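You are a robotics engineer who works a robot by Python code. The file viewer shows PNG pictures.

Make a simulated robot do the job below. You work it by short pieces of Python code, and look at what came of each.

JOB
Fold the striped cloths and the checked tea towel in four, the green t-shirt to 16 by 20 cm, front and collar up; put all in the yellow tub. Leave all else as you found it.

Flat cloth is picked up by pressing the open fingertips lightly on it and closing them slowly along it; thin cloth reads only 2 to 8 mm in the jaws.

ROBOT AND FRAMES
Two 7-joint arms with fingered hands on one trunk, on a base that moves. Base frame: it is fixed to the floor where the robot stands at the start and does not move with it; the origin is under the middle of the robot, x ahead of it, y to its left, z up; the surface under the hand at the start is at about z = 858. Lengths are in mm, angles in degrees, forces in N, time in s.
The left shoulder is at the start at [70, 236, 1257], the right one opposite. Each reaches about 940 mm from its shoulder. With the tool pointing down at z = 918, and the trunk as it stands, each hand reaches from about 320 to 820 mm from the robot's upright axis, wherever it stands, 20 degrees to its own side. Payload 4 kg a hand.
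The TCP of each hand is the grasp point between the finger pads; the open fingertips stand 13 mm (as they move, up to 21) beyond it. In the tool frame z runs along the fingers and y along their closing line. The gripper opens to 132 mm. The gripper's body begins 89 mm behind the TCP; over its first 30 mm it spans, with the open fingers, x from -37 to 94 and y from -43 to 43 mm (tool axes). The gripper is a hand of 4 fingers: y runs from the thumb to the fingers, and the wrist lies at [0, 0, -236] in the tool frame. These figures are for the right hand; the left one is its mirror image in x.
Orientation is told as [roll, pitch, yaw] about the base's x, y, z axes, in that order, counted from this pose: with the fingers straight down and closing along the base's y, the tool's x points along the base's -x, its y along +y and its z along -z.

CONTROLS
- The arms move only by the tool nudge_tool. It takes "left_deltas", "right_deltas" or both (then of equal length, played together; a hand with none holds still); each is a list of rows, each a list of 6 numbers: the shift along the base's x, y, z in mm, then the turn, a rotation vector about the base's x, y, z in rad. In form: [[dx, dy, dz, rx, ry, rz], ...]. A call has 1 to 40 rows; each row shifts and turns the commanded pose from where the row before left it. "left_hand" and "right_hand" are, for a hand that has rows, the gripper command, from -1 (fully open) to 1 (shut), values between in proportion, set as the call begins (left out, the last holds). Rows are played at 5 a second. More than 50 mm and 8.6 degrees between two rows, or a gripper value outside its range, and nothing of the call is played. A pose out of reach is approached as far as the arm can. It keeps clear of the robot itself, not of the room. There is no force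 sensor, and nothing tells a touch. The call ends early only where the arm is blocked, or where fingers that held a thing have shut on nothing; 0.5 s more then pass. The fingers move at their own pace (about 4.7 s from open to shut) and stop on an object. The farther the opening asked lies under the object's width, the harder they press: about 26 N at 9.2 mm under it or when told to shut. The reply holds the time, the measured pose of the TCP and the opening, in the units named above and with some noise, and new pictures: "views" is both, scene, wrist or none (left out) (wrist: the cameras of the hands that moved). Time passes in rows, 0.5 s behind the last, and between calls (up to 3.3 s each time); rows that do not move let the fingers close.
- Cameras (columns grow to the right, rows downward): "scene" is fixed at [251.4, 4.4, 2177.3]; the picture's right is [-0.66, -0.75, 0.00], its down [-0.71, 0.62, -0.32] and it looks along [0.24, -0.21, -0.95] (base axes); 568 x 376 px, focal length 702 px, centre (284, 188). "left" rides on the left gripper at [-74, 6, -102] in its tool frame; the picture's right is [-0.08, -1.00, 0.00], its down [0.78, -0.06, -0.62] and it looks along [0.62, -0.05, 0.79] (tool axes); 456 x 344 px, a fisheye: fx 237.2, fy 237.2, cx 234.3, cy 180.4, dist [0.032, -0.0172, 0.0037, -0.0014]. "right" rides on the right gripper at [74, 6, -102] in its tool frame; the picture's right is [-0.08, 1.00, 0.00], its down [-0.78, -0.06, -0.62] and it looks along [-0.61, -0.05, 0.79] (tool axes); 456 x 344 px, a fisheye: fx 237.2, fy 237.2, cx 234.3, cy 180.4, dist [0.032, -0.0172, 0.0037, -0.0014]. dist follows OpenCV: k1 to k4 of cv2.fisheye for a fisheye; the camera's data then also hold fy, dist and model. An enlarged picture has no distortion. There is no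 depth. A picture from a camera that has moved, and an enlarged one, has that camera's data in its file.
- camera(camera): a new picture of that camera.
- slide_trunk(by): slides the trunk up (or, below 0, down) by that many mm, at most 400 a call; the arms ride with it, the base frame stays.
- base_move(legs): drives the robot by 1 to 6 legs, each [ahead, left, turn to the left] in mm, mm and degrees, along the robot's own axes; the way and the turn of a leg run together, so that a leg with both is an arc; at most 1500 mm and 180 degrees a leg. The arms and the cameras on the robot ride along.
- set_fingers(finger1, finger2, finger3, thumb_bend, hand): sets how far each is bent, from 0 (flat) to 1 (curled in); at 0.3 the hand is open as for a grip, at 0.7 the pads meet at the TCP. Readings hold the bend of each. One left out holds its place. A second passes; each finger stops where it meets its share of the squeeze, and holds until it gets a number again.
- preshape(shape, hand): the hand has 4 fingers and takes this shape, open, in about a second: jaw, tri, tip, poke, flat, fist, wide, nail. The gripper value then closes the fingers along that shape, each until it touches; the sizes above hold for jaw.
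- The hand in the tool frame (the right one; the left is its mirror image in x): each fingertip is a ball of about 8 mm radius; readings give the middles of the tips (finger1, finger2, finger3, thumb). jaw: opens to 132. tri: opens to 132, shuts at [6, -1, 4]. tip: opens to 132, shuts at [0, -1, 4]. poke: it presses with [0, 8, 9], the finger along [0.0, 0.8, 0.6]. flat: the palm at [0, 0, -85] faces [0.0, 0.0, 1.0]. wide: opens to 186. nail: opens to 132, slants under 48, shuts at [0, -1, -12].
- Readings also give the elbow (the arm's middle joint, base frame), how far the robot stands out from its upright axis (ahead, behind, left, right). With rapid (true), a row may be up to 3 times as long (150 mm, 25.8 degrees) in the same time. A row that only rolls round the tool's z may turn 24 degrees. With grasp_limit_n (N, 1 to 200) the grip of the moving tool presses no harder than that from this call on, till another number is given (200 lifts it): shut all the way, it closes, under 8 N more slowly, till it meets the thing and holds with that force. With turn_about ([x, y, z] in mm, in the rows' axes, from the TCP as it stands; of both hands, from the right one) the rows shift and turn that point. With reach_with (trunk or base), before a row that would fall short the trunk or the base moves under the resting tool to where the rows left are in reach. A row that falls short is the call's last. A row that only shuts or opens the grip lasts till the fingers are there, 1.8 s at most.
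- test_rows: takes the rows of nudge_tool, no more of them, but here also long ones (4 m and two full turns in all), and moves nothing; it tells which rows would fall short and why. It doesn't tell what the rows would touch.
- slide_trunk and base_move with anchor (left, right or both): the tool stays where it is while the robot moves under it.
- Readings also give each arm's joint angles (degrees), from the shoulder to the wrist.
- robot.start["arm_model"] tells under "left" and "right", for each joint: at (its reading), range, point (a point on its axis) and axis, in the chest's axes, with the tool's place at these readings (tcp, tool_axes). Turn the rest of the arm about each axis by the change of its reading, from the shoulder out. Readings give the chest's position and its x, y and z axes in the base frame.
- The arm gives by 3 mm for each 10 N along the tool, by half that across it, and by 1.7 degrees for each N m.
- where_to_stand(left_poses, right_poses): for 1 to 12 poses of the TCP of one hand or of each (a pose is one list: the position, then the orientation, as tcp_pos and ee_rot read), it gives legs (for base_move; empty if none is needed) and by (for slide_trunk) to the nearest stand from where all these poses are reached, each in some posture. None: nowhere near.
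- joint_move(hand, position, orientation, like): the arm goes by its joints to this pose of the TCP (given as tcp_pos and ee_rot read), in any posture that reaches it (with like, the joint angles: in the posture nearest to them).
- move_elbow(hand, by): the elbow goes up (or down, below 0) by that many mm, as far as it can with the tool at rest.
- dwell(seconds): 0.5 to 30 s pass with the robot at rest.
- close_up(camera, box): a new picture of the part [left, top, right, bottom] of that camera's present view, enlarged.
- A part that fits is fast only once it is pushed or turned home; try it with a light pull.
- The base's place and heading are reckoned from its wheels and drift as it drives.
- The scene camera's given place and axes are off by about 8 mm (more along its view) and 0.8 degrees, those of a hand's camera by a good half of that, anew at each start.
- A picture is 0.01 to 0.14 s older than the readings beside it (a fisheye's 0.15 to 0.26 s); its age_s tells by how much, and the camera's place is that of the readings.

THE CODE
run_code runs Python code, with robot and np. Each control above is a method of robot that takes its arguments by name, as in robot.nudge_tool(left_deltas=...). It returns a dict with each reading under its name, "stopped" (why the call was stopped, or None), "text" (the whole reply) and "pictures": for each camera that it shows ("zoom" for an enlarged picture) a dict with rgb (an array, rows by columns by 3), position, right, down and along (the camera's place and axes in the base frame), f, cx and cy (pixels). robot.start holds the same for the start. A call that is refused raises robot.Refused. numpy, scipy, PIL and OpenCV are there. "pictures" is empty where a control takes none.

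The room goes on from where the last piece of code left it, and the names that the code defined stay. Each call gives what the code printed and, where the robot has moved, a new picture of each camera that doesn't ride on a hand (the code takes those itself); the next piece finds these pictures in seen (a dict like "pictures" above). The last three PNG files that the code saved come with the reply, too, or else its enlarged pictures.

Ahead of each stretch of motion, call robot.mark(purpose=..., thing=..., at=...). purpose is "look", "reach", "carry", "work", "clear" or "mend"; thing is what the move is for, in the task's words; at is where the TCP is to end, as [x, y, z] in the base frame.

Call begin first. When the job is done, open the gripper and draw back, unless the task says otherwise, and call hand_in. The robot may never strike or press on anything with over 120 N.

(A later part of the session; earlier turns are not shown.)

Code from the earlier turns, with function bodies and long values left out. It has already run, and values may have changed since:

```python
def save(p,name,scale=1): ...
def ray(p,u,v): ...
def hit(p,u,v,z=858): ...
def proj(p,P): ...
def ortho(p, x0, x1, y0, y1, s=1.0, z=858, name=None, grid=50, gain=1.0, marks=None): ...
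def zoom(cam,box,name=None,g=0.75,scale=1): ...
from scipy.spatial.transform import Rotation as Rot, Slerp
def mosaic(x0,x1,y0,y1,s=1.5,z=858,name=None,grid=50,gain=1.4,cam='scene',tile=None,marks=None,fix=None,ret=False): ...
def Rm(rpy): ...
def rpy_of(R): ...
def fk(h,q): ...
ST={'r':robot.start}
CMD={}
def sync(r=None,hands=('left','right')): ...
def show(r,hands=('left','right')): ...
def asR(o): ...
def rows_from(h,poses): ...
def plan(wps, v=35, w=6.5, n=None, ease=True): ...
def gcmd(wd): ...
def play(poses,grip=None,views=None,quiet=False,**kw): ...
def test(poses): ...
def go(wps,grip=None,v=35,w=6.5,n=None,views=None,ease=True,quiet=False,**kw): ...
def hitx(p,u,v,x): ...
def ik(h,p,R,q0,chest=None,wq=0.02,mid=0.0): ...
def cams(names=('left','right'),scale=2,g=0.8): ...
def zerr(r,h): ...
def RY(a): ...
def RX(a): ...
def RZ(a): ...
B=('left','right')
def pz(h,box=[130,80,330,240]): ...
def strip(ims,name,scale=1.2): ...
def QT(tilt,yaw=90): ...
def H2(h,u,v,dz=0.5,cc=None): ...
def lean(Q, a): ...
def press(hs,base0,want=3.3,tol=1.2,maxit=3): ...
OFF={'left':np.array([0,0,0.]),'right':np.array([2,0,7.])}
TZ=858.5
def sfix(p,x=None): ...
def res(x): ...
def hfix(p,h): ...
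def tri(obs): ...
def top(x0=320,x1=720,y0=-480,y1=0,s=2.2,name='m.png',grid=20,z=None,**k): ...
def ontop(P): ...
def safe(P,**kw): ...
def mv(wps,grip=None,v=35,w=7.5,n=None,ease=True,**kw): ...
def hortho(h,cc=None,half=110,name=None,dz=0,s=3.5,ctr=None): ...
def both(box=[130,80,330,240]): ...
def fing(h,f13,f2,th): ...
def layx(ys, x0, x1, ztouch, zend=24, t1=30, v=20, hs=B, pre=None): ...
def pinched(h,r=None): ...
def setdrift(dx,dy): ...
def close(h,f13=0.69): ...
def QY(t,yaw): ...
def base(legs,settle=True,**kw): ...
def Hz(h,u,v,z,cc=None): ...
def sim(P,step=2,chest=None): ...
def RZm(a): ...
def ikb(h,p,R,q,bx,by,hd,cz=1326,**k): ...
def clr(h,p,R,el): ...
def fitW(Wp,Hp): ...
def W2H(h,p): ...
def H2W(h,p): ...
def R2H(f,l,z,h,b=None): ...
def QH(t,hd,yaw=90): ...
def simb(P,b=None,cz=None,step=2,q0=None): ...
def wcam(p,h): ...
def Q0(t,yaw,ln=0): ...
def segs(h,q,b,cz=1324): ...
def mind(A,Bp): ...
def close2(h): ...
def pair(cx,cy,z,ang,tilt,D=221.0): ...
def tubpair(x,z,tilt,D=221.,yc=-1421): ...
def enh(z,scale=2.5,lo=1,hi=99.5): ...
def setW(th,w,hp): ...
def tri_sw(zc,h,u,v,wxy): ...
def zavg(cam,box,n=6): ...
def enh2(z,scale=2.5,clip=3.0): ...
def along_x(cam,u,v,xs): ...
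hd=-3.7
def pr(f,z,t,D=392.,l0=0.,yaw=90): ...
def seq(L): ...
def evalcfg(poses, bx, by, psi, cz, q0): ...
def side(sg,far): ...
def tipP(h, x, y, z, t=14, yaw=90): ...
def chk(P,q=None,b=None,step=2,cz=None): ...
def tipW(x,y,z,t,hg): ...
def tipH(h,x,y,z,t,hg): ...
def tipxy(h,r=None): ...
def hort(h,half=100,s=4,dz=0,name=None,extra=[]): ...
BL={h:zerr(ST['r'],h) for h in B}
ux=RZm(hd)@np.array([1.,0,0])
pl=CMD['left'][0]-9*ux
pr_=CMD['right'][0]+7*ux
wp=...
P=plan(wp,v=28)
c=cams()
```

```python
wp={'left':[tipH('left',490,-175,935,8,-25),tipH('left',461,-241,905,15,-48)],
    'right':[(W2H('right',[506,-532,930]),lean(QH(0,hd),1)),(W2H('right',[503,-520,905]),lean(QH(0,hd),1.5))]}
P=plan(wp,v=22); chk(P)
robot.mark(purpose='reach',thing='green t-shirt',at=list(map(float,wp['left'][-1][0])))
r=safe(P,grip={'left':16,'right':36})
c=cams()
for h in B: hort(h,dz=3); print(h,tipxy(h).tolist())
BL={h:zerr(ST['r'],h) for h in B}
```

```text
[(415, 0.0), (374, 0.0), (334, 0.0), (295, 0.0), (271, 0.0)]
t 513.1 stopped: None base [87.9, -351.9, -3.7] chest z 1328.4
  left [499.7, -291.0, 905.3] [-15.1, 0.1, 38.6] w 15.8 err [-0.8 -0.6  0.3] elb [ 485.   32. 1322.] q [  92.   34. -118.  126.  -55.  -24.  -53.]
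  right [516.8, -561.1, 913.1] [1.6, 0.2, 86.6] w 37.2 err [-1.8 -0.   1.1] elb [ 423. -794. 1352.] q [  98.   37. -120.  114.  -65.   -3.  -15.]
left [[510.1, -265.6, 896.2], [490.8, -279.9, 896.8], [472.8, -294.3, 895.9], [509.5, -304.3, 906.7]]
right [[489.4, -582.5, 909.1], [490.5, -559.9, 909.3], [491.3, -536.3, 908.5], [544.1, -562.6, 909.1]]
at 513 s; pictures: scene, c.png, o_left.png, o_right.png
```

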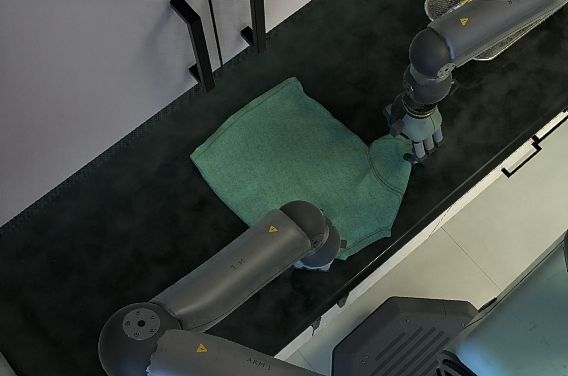

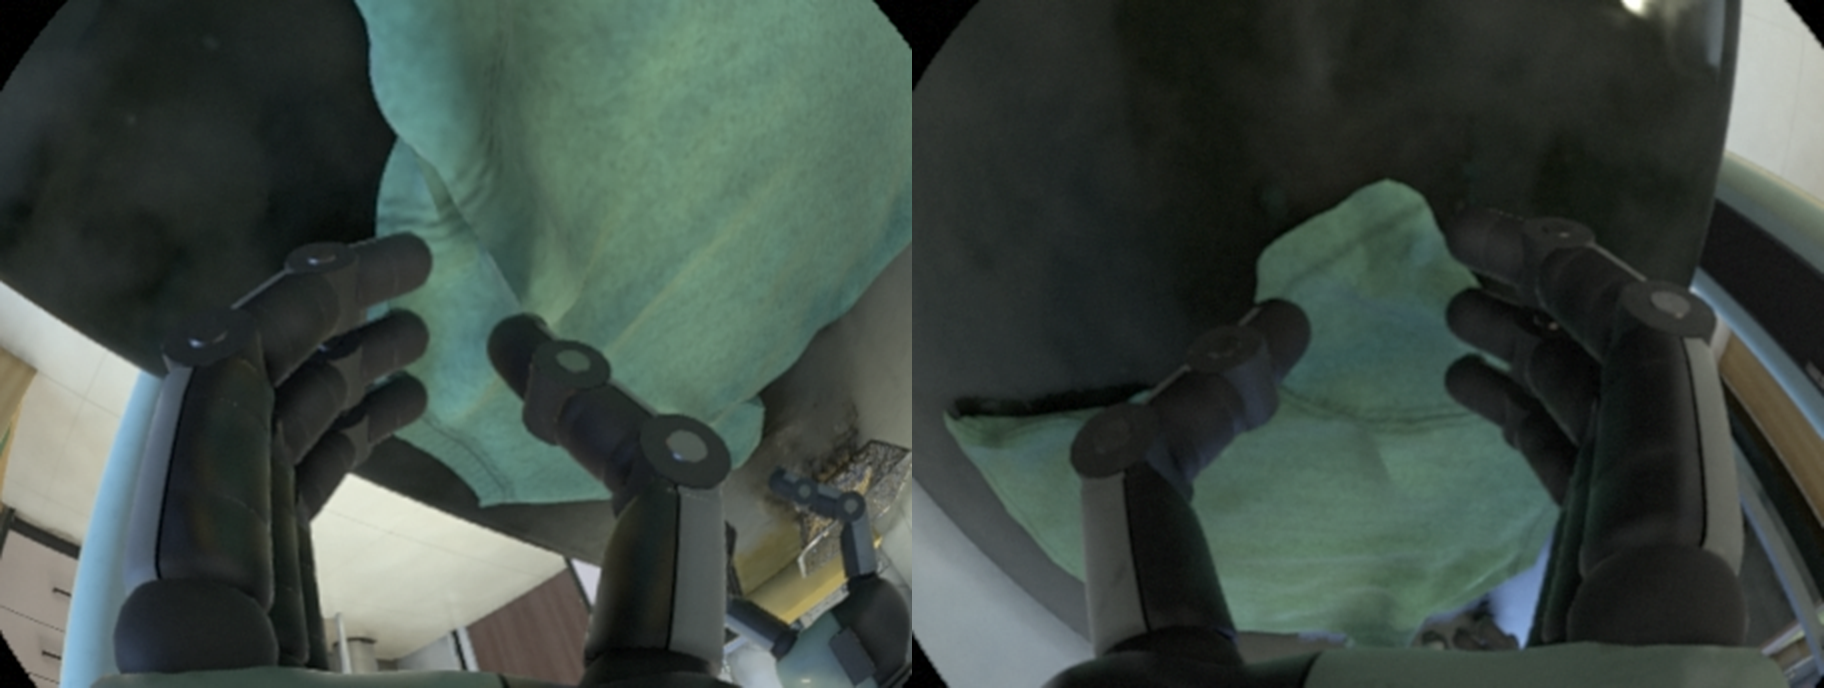

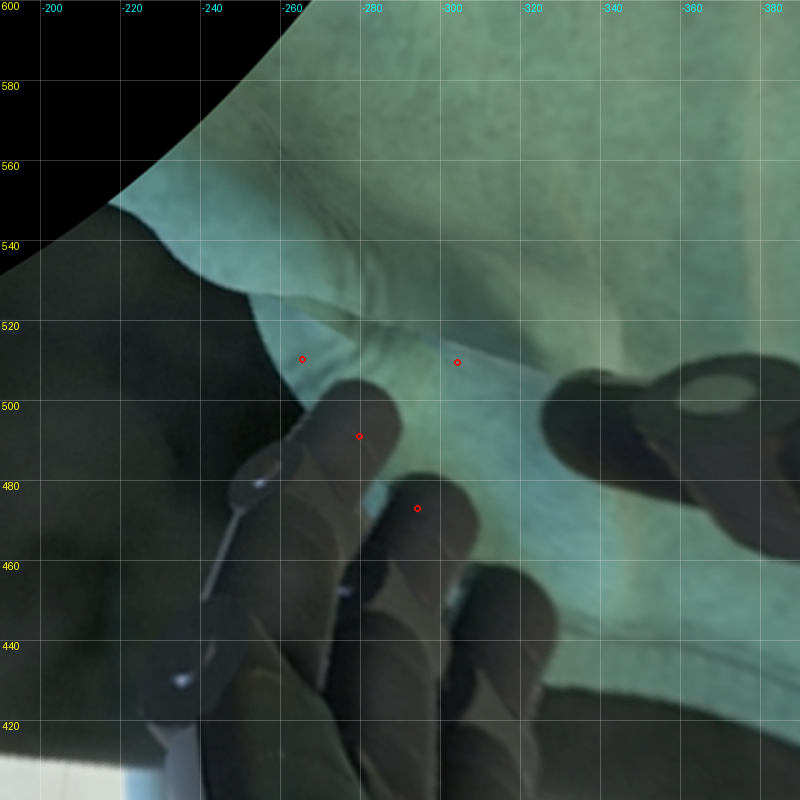

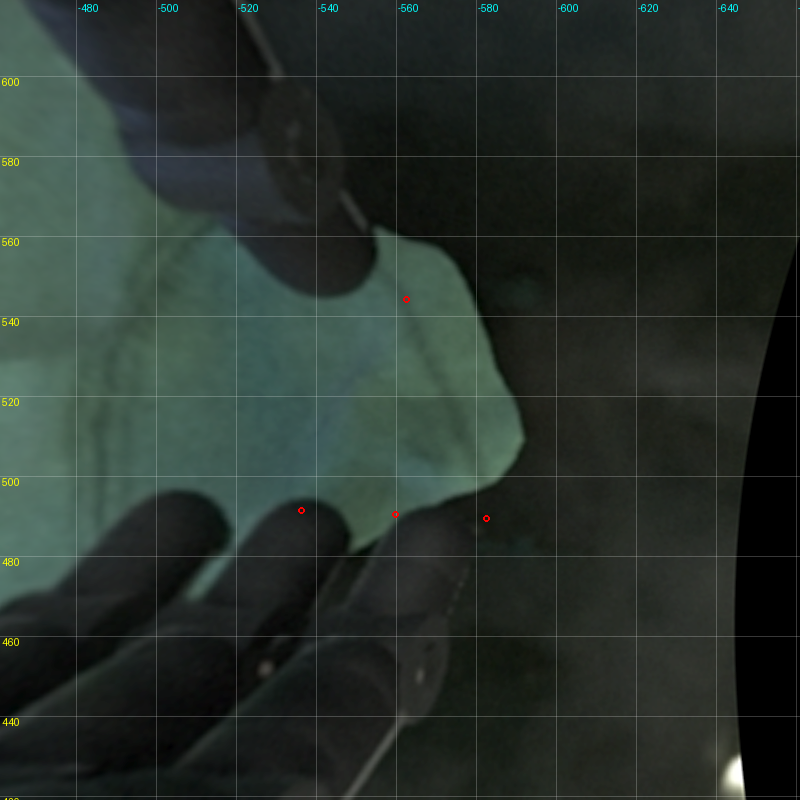

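```python
pl=CMD['left'][0]+[-2,-5,0]; pl[2]=874.5; pr_=CMD['right'][0]+[7,0,0]; pr_[2]=877.5
robot.mark(purpose='work',thing='green t-shirt',at=list(map(float,pl+[-42,14,0])))
r=mv({'left':[(pl+[0,0,14],None),(pl,None)],'right':[(pr_+[0,0,14],None),(pr_,None)]},v=10)
press(B,BL,want=2.3,tol=1.1,maxit=1)
d=RZm(hd)@np.array([-45,15,0.])
r=mv({'left':[(CMD['left'][0]+d+[3,4,0],QH(15,hd-28))]},v=8,w=4)
c=cams()
hort('left',dz=3,half=120,s=3.5)
top(340,660,-620,-60,2.0,'m.png',20)
```

```text
t 514.7 stopped: None base [87.9, -351.9, -3.7] chest z 1328.8
  left [497.9, -296.1, 876.8] [-15.2, 0.0, 38.2] w 16.0 err [-0.6 -0.7  2.3] elb [ 489.   23. 1304.] q [  88.   32. -120.  123.  -51.  -27.  -56.]
  right [523.9, -561.1, 878.8] [1.5, 0.1, 86.6] w 37.4 err [-1.7 -0.   1.3] elb [ 429. -787. 1330.] q [  93.   35. -121.  109.  -62.   -5.  -18.]
t 515.5 stopped: None base [87.9, -351.9, -3.7] chest z 1328.7
  left [498.1, -296.4, 877.0] [-15.1, 0.0, 38.2] w 16.2 err [-0.4 -1.   2.5] elb [ 489.   23. 1304.] q [  88.   32. -120.  123.  -51.  -26.  -56.]
  right [524.4, -560.8, 878.7] [1.3, 0.1, 86.6] w 35.3 err [-1.2  0.3  3.3] elb [ 429. -787. 1330.] q [  93.   35. -121.  109.  -62.   -6.  -18.]
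t 517.7 stopped: None base [87.9, -351.9, -3.7] chest z 1328.6
  left [457.7, -275.0, 877.5] [-15.4, -0.1, 58.4] w 14.9 err [ 0.2 -1.5  3. ] elb [ 492.   13. 1291.] q [  86.   31. -120.  131.  -60.  -38.  -25.]
at 518 s; pictures: scene, c.png, o_left.png, m.png
```

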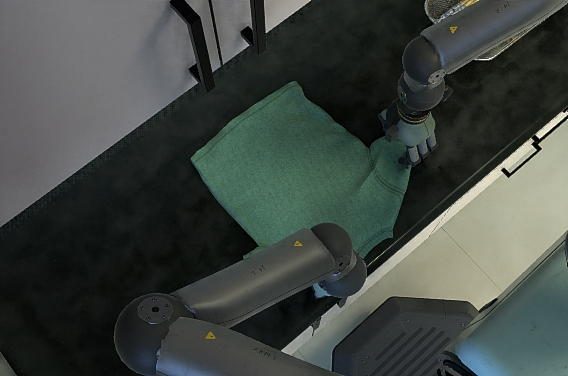

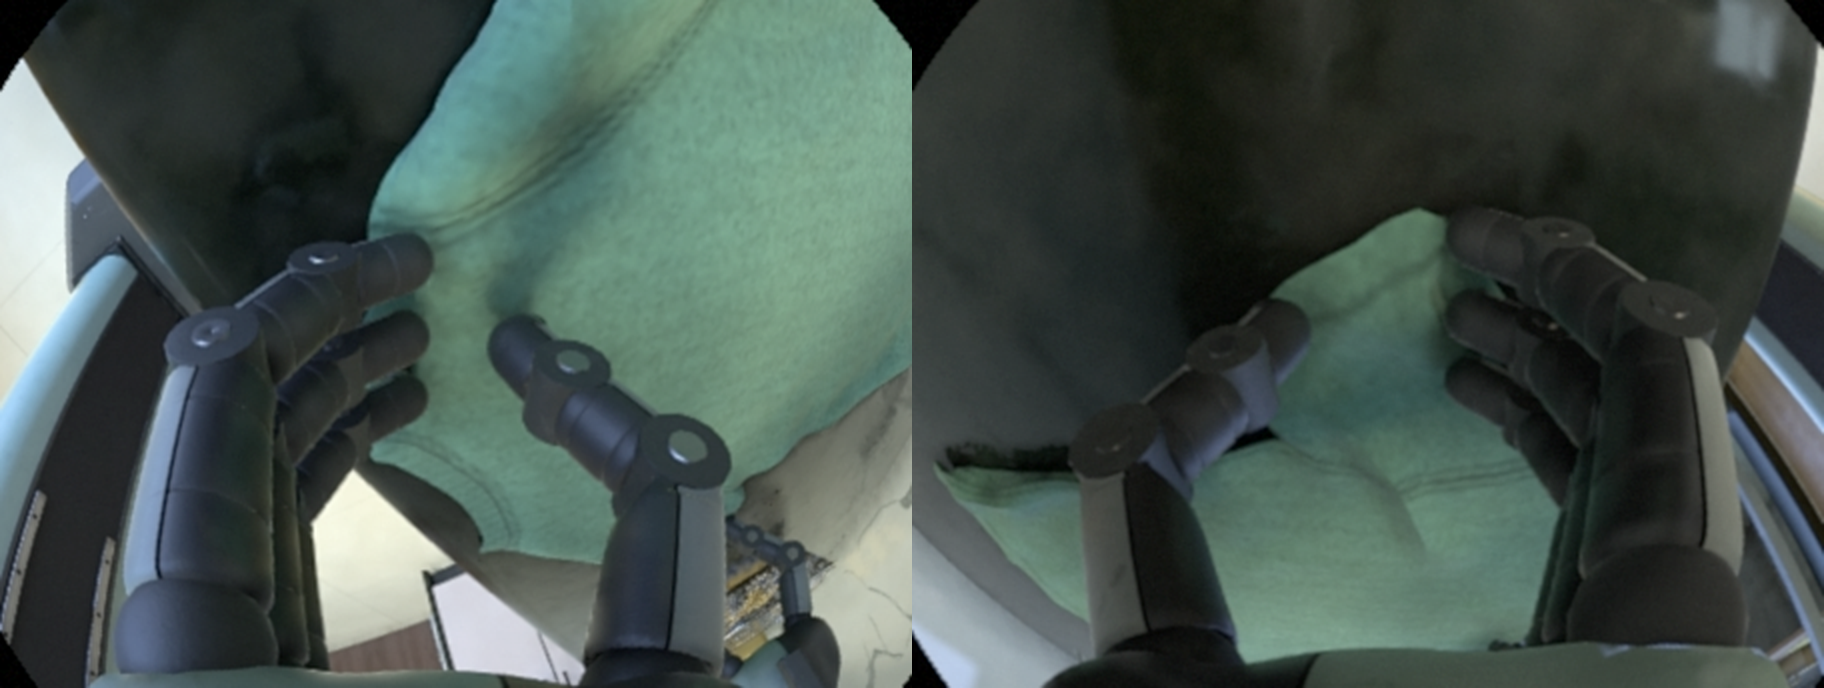

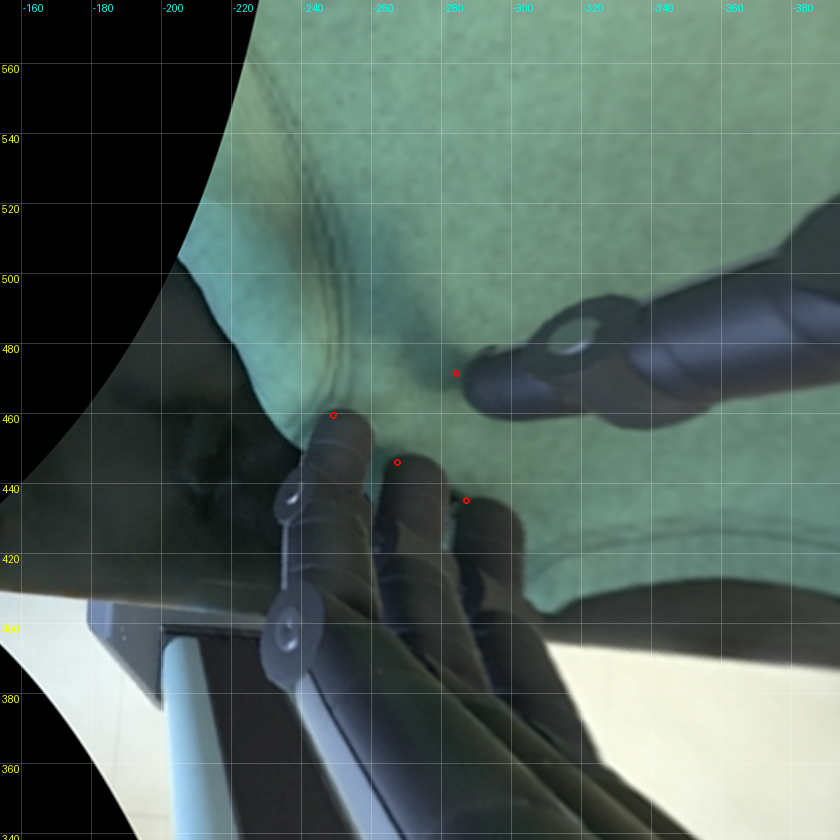

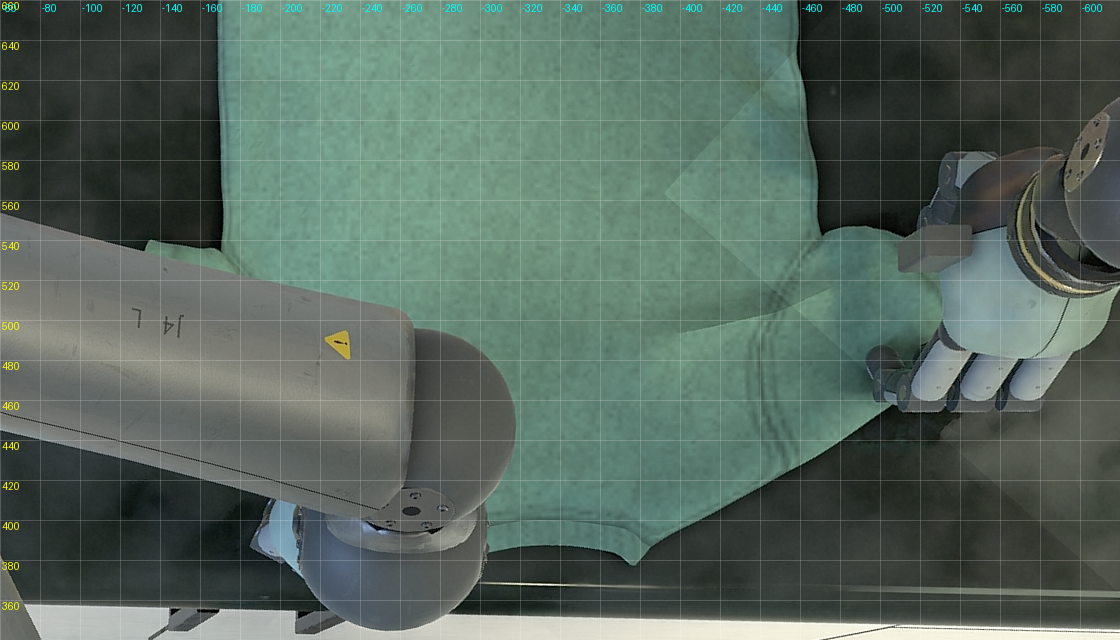

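```python
robot.mark(purpose='reach',thing='green t-shirt',at=list(map(float,CMD['right'][0])))
fing('right',.64,.64,.64)
close2('right')
print(pinched('right'),H2W('right',CMD['right'][0]))
c=cams(names=('right',))
z=zoom('right',[160,90,300,230]); enh(z,1.8).save('z1.png')
top(340,820,-620,-60,1.6,'m.png',20)
```

```text
right 518.9 None [[22.9, 17.3, 5.5], [-0.1, 18.1, 5.4], [-22.7, 18.2, 4.7], [0.8, -20.2, 3.1]] [0.64, 0.64, 0.64, 0.63] zerr 2.9
right 519.8 None [[22.5, 11.0, 5.1], [-0.6, 11.5, 4.8], [-23.1, 11.1, 5.0], [0.0, -8.0, 1.9]] [0.68, 0.69, 0.68, 0.7] zerr 2.2
19.723589936925784 [ 510.  -519.6  868.4]
at 520 s; pictures: scene, c.png, z1.png, m.png
```

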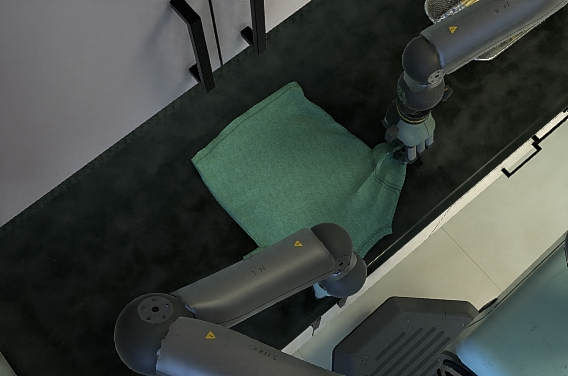

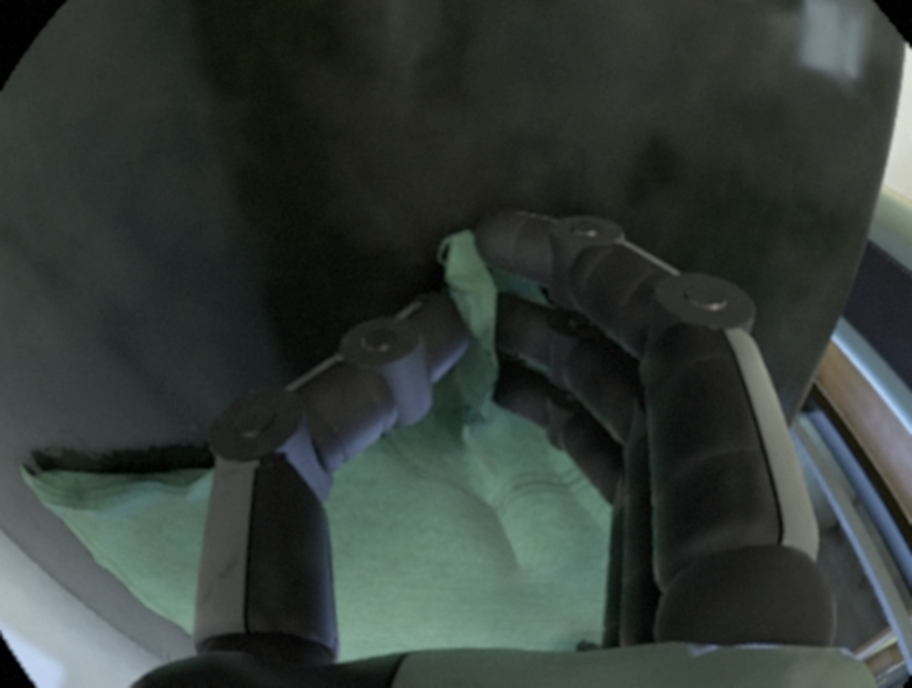

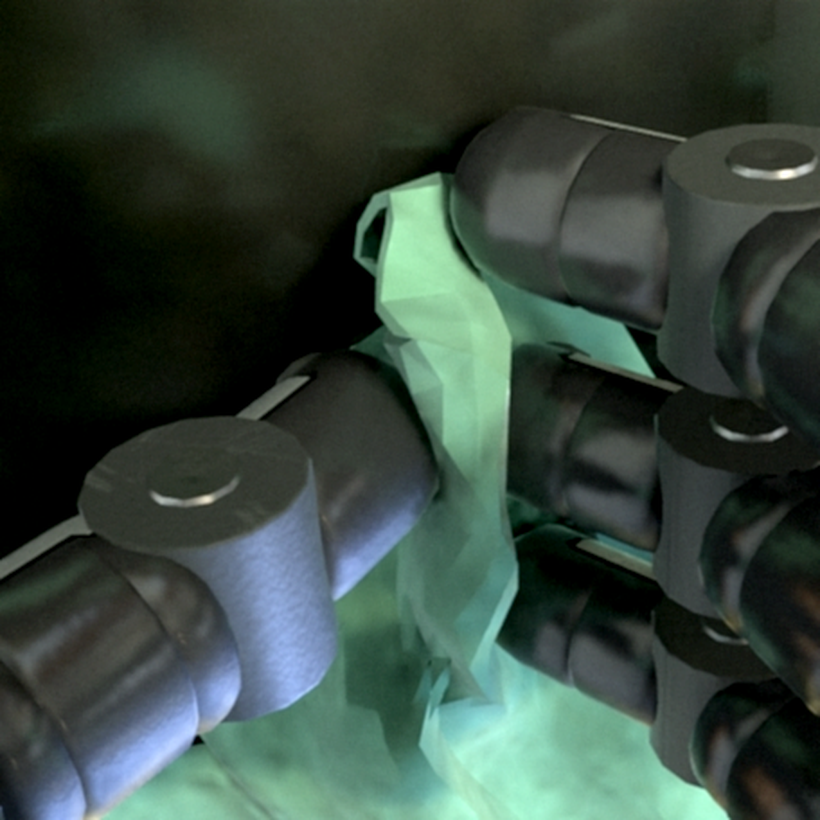

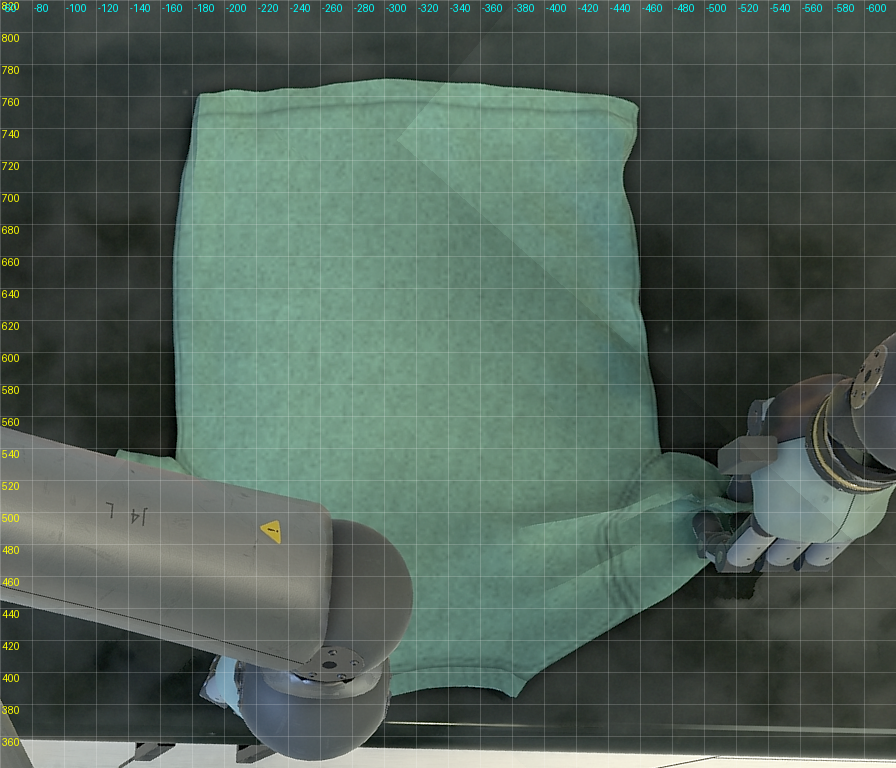

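```python
def roll(Q,a): return RZm(hd)@Rot.from_euler('x',a,degrees=True).as_matrix()@RZm(-hd)@Q   # + : fingers toward +y
def arc(h,x,yf,R,s,angs,rl=20,z0=TZ+12):
    return [(W2H(h,[x,yf+s*R*np.cos(np.radians(a)),z0+R*0.96*np.sin(np.radians(a))]),roll(QH(0,hd),s*rl*a/180)) for a in angs]
A=arc('right',509,-403,116,-1,[25,55,85,112])
wp={'right':A,'left':[(CMD['left'][0]+[0,0,30],None),(W2H('left',[460,-175,940]),QH(8,hd-14)),(W2H('left',[500,-125,950]),QH(3,hd-4)),(W2H('left',[518,-100,950]),QH(0,hd))]}
P=plan(wp,v=16); chk(P)
robot.mark(purpose='work',thing='green t-shirt',at=list(map(float,W2H('right',[509,-290,882]))))
r=safe(P,grip={'left':44})
c=cams()
top(340,820,-620,-60,2.0,'m.png',20)
```

```text
[(292, 0.0), (285, 0.0), (286, 0.0), (289, 0.0), (278, 0.0), (261, 0.0), (239, 0.0), (214, 0.0), (196, 0.0)]
t 524.5 stopped: None base [87.9, -351.9, -3.7] chest z 1327.7
  right [533.5, -401.4, 981.4] [-0.1, 12.4, 86.3] w 15.5 err [-1.2 -0.1  0.6] elb [ 475. -579. 1428.] q [ 109.   -1. -120.  101.  -70.   15.    8.]
  left [557.5, -142.3, 950.4] [-0.3, 0.1, 86.4] w 44.5 err [-0.4  0.5  0.4] elb [ 441.   98. 1363.] q [ 101.   47. -117.  117.  -70.   -2.  -22.]
at 525 s; pictures: scene, c.png, m.png
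```

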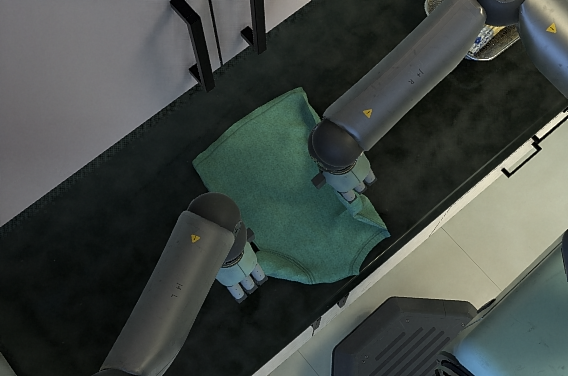

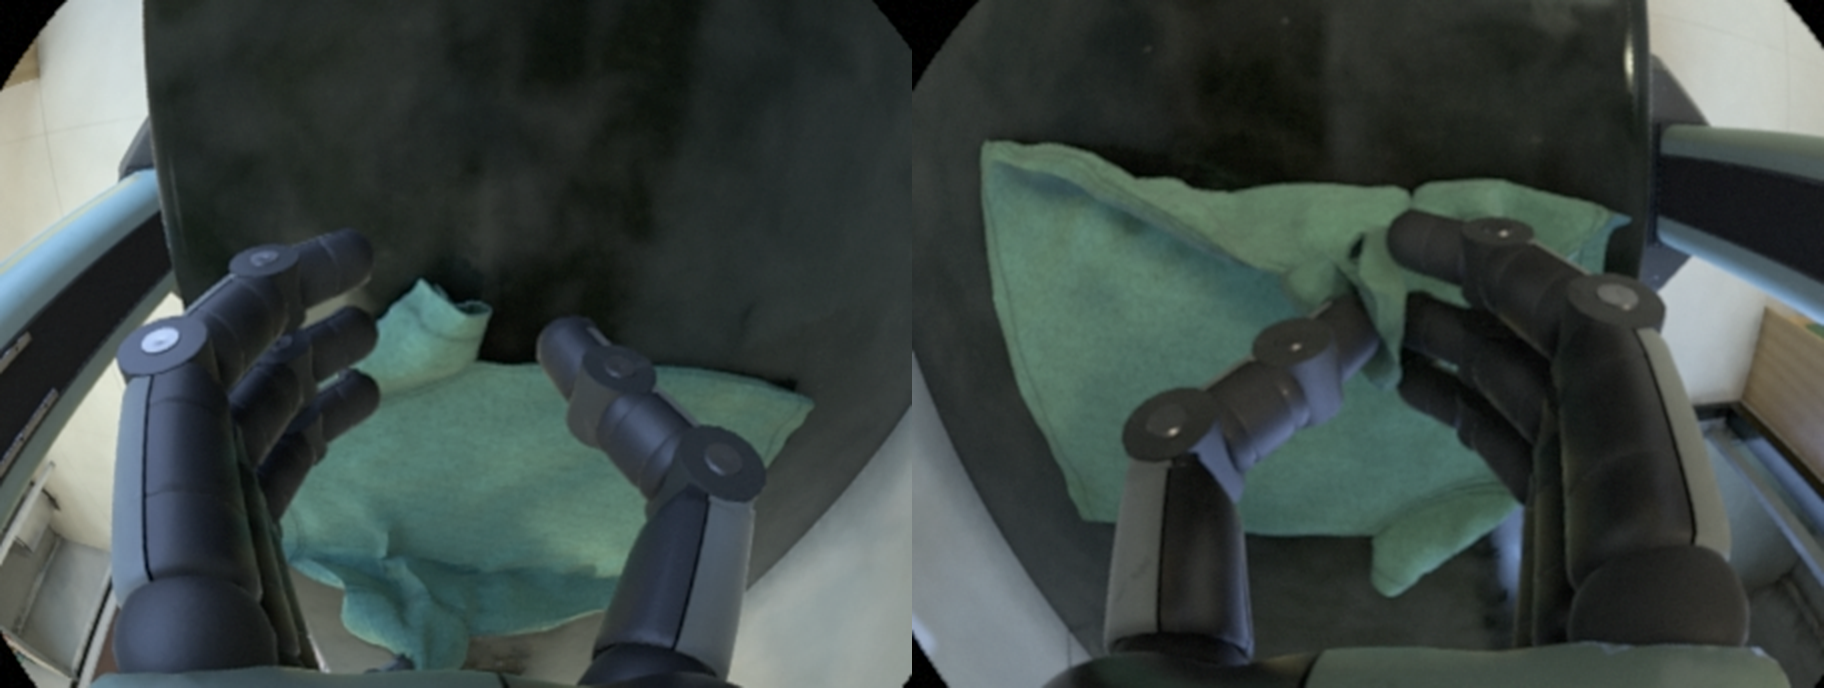

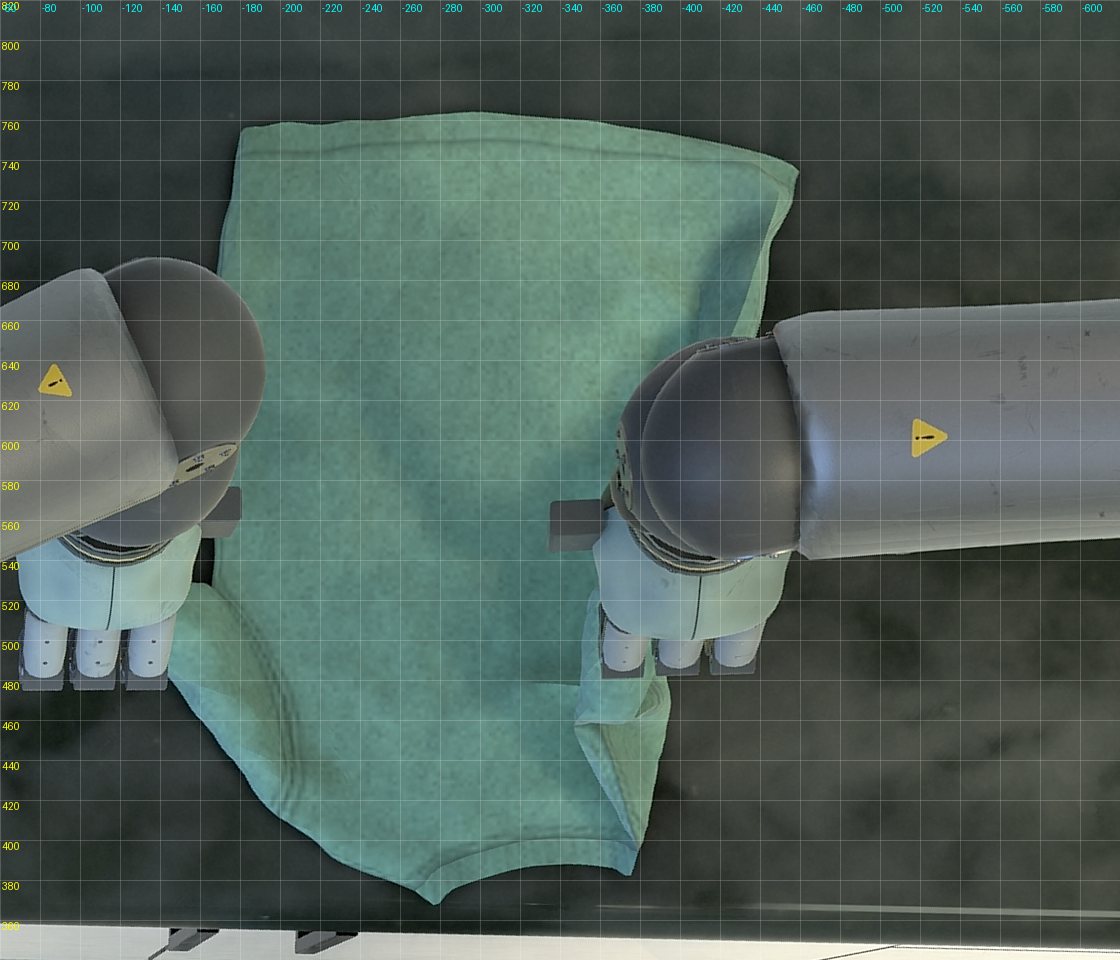

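```python
wp={'right':[(W2H('right',[511,-345,940]),roll(QH(0,hd),-20)),(W2H('right',[513,-328,900]),roll(QH(0,hd),-24))]}
P=plan(wp,v=14); chk(P)
robot.mark(purpose='work',thing='green t-shirt',at=list(map(float,wp['right'][-1][0])))
r=safe(P)
c=cams()
top(340,820,-620,-60,2.0,'m.png',20)
```

```text
[(175, 0.0), (141, 0.0), (119, 0.0), (106, 0.0)]
t 526.7 stopped: None base [87.9, -351.9, -3.7] chest z 1327.8
  right [539.0, -370.7, 908.3] [-0.2, 24.0, 86.3] w 15.5 err [-1.6 -0.6  1.3] elb [ 467. -470. 1359.] q [  99.  -20. -129.   79.  -75.   19.    4.]
at 527 s; pictures: scene, c.png, m.png
```

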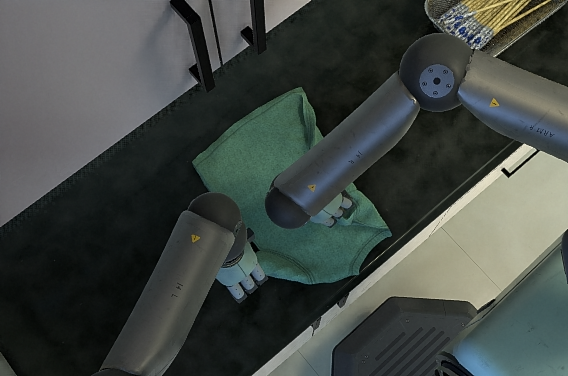

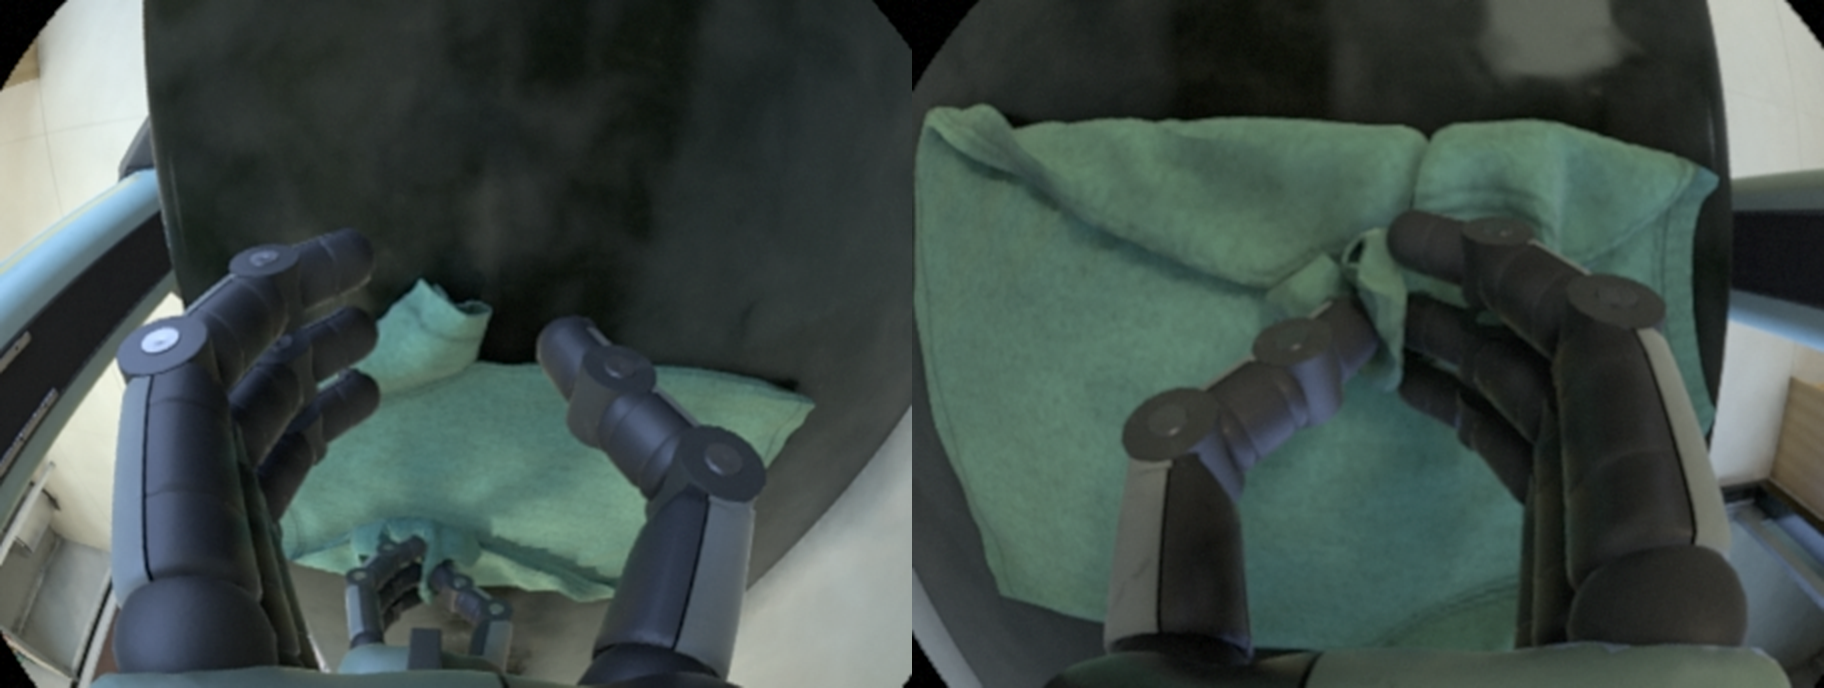

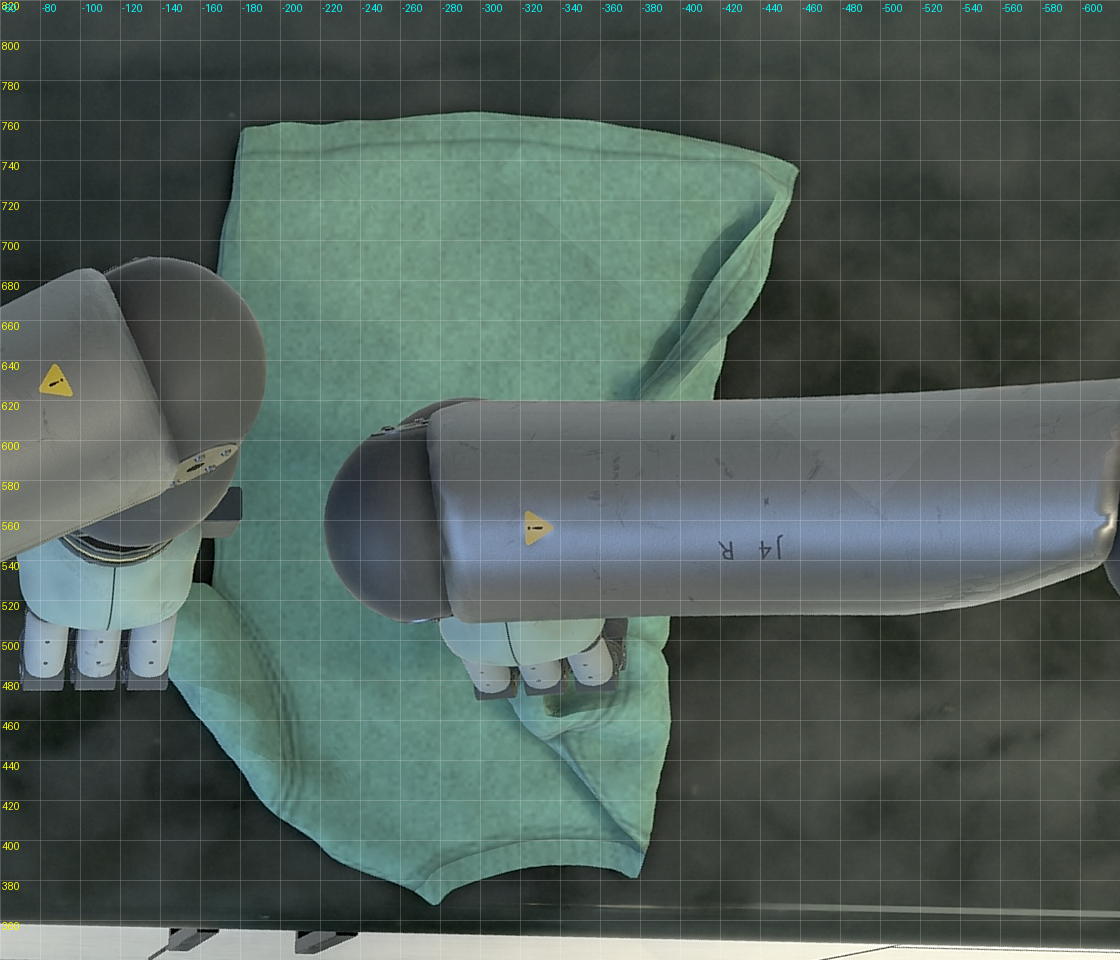

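```python
def chk(P,q=None,b=None,step=2,cz=None,lim=135):
    b=b or ST['r']['robot x, y, heading']; cz=cz or ST['r']['chest position'][2]
    q=q or {h:np.array(ST['r'][h+'_joint angles'],float) for h in B}; q=dict(q); N=len(list(P.values())[0]); out=[]
    for i in range(N):
        S={};E={}
        for h in B:
            if h in P: q[h],E[h],el=ikb(h,P[h][i][0],P[h][i][1],q[h],b[0],b[1],b[2],cz)
            S[h]=segs(h,q[h],b,cz)
        if i%step==step-1 or i==N-1: out.append((mind(S['left'],S['right']),round(float(max(E.values())),1)))
    print(out)
    if min(o[0] for o in out)<lim: raise RuntimeError('arms too near')
    return q
wp={'right':[(W2H('right',[513,-316,888]),roll(QH(0,hd),-10))]}
P=plan(wp,v=10,w=4); chk(P,lim=110)
robot.mark(purpose='work',thing='green t-shirt',at=list(map(float,wp['right'][-1][0])))
r=safe(P)
robot.mark(purpose='clear',thing='green t-shirt',at=list(map(float,W2H('right',[690,-440,945]))))
r=go({'right':[(CMD['right'][0],None)]},grip={'right':40},n=1)
wp={'right':[(W2H('right',[513,-314,915]),roll(QH(0,hd),-6)),(W2H('right',[590,-390,955]),QH(0,hd,85)),(W2H('right',[690,-455,945]),QH(0,hd,70))]}
P=plan(wp,v=24); chk(P)
r=safe(P)
c=cams()
top(340,820,-620,-60,2.0,'m.png',20)
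```

```text
[(125, 0.0), (156, 0.0), (163, 0.0)]
t 528.4 stopped: None base [87.9, -351.9, -3.7] chest z 1330.3
  right [539.9, -357.8, 896.0] [-0.1, 9.9, 86.6] w 15.5 err [-1.5  0.3  1. ] elb [ 484. -535. 1367.] q [  99.   -9. -125.   89.  -63.   10.    6.]
t 529.5 stopped: None base [87.9, -351.9, -3.7] chest z 1330.2
  right [540.1, -358.0, 896.1] [-0.1, 9.9, 86.6] w 39.7 err [-1.3  0.1  1.1] elb [ 484. -535. 1367.] q [  99.   -9. -125.   89.  -63.   10.    6.]
[(184, 0.0), (217, 0.0), (270, 0.0), (309, 0.0), (339, 0.0), (367, 0.0), (373, 0.0)]
t 532.5 stopped: None base [87.9, -351.9, -3.7] chest z 1329.2
  right [708.0, -509.0, 952.8] [0.0, -0.1, 66.5] w 40.1 err [-1.3 -1.1  0.8] elb [ 480. -659. 1377.] q [ 101.   12. -125.   70.  -62.   20.  -10.]
at 532 s; pictures: scene, c.png, m.png
```

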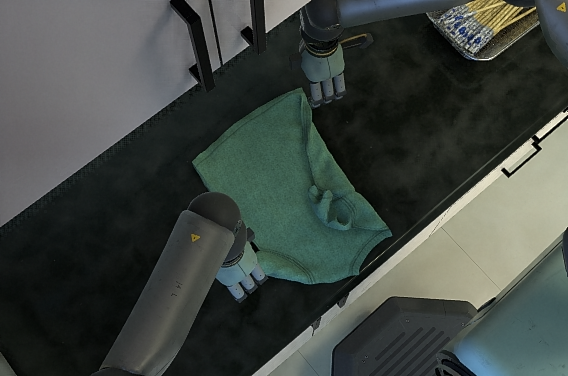

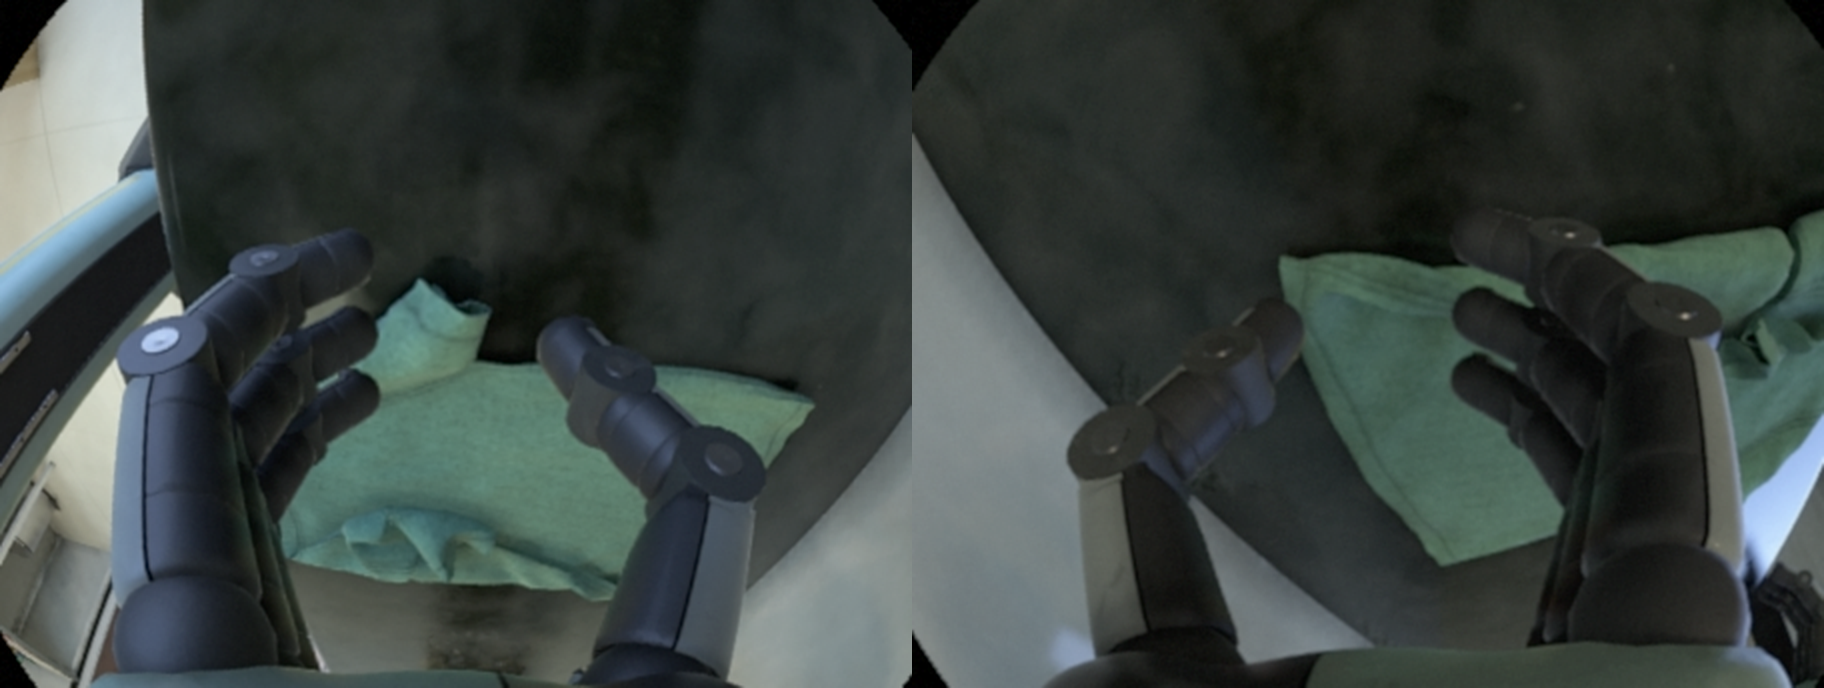

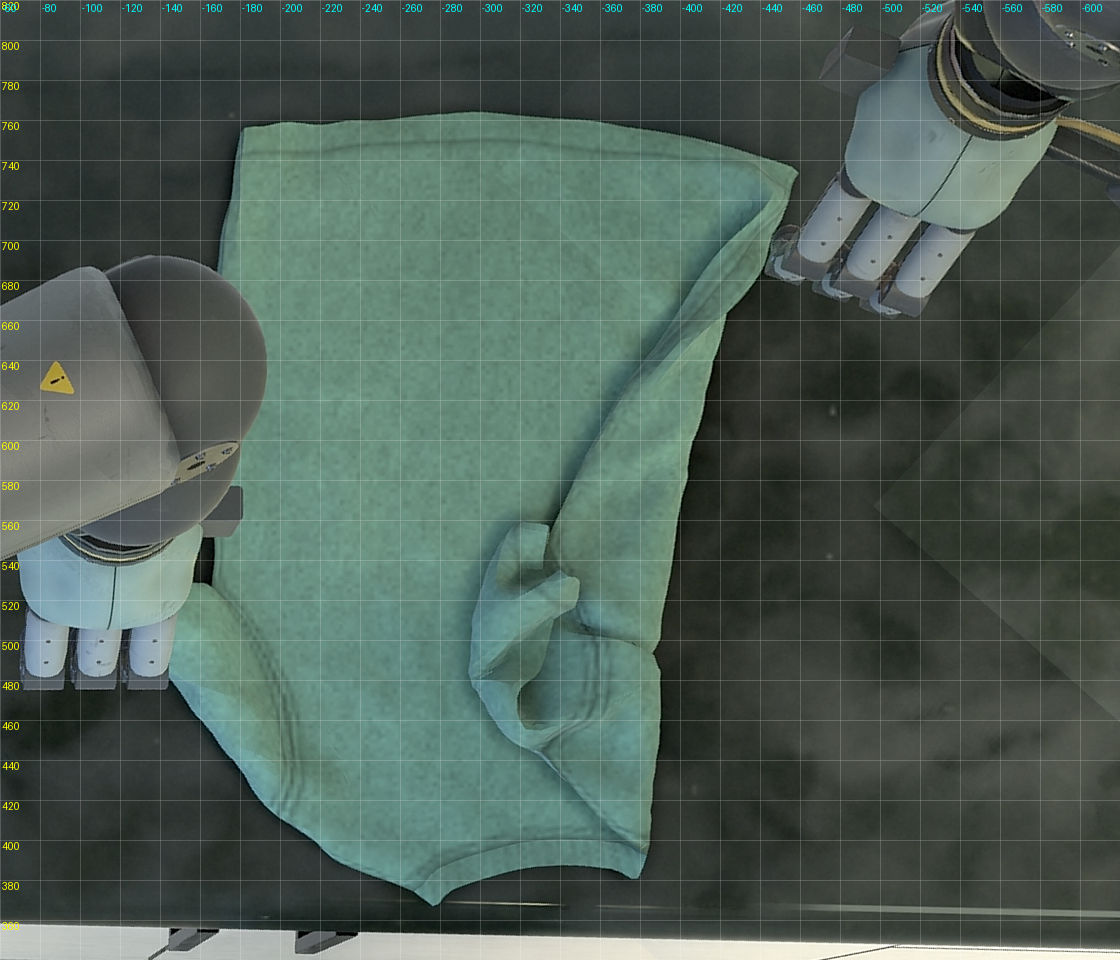

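```python
wp={'right':[(W2H('right',[705,-448,925]),QH(0,hd,120)),(W2H('right',[714,-440,903]),lean(QH(0,hd,155),1.5))]}
P=plan(wp,v=14,w=8); chk(P); simb(P,step=20)
robot.mark(purpose='reach',thing='green t-shirt',at=list(map(float,wp['right'][-1][0]-[0,0,25])))
r=safe(P,grip={'right':38})
c=cams(names=('left','right'))
hort('right',dz=4,half=90,s=4.5)
z=zoom('right',[140,70,320,250]); enh(z,1.8).save('z1.png')
BL['right']=zerr(ST['r'],'right')
```

```text
[(374, 0.0), (372, 0.0), (370, 0.0), (368, 0.0), (364, 0.0), (359, 0.0), (358, 0.0)]
right [ 734 -494  910] [ 100   -2 -147   58  -43   36  -85] 0.0 elbW [ 473 -543 1356] wtopW [ 717 -432 1232]
t 535.4 stopped: None base [87.9, -351.9, -3.7] chest z 1329.4
  right [734.0, -494.5, 911.1] [1.4, 0.0, 151.3] w 38.6 err [-0.2 -0.   1.1] elb [ 489. -607. 1335.] q [  94.    3. -128.   54.  -61.   24. -100.]
at 535 s; pictures: scene, c.png, o_right.png, z1.png
```

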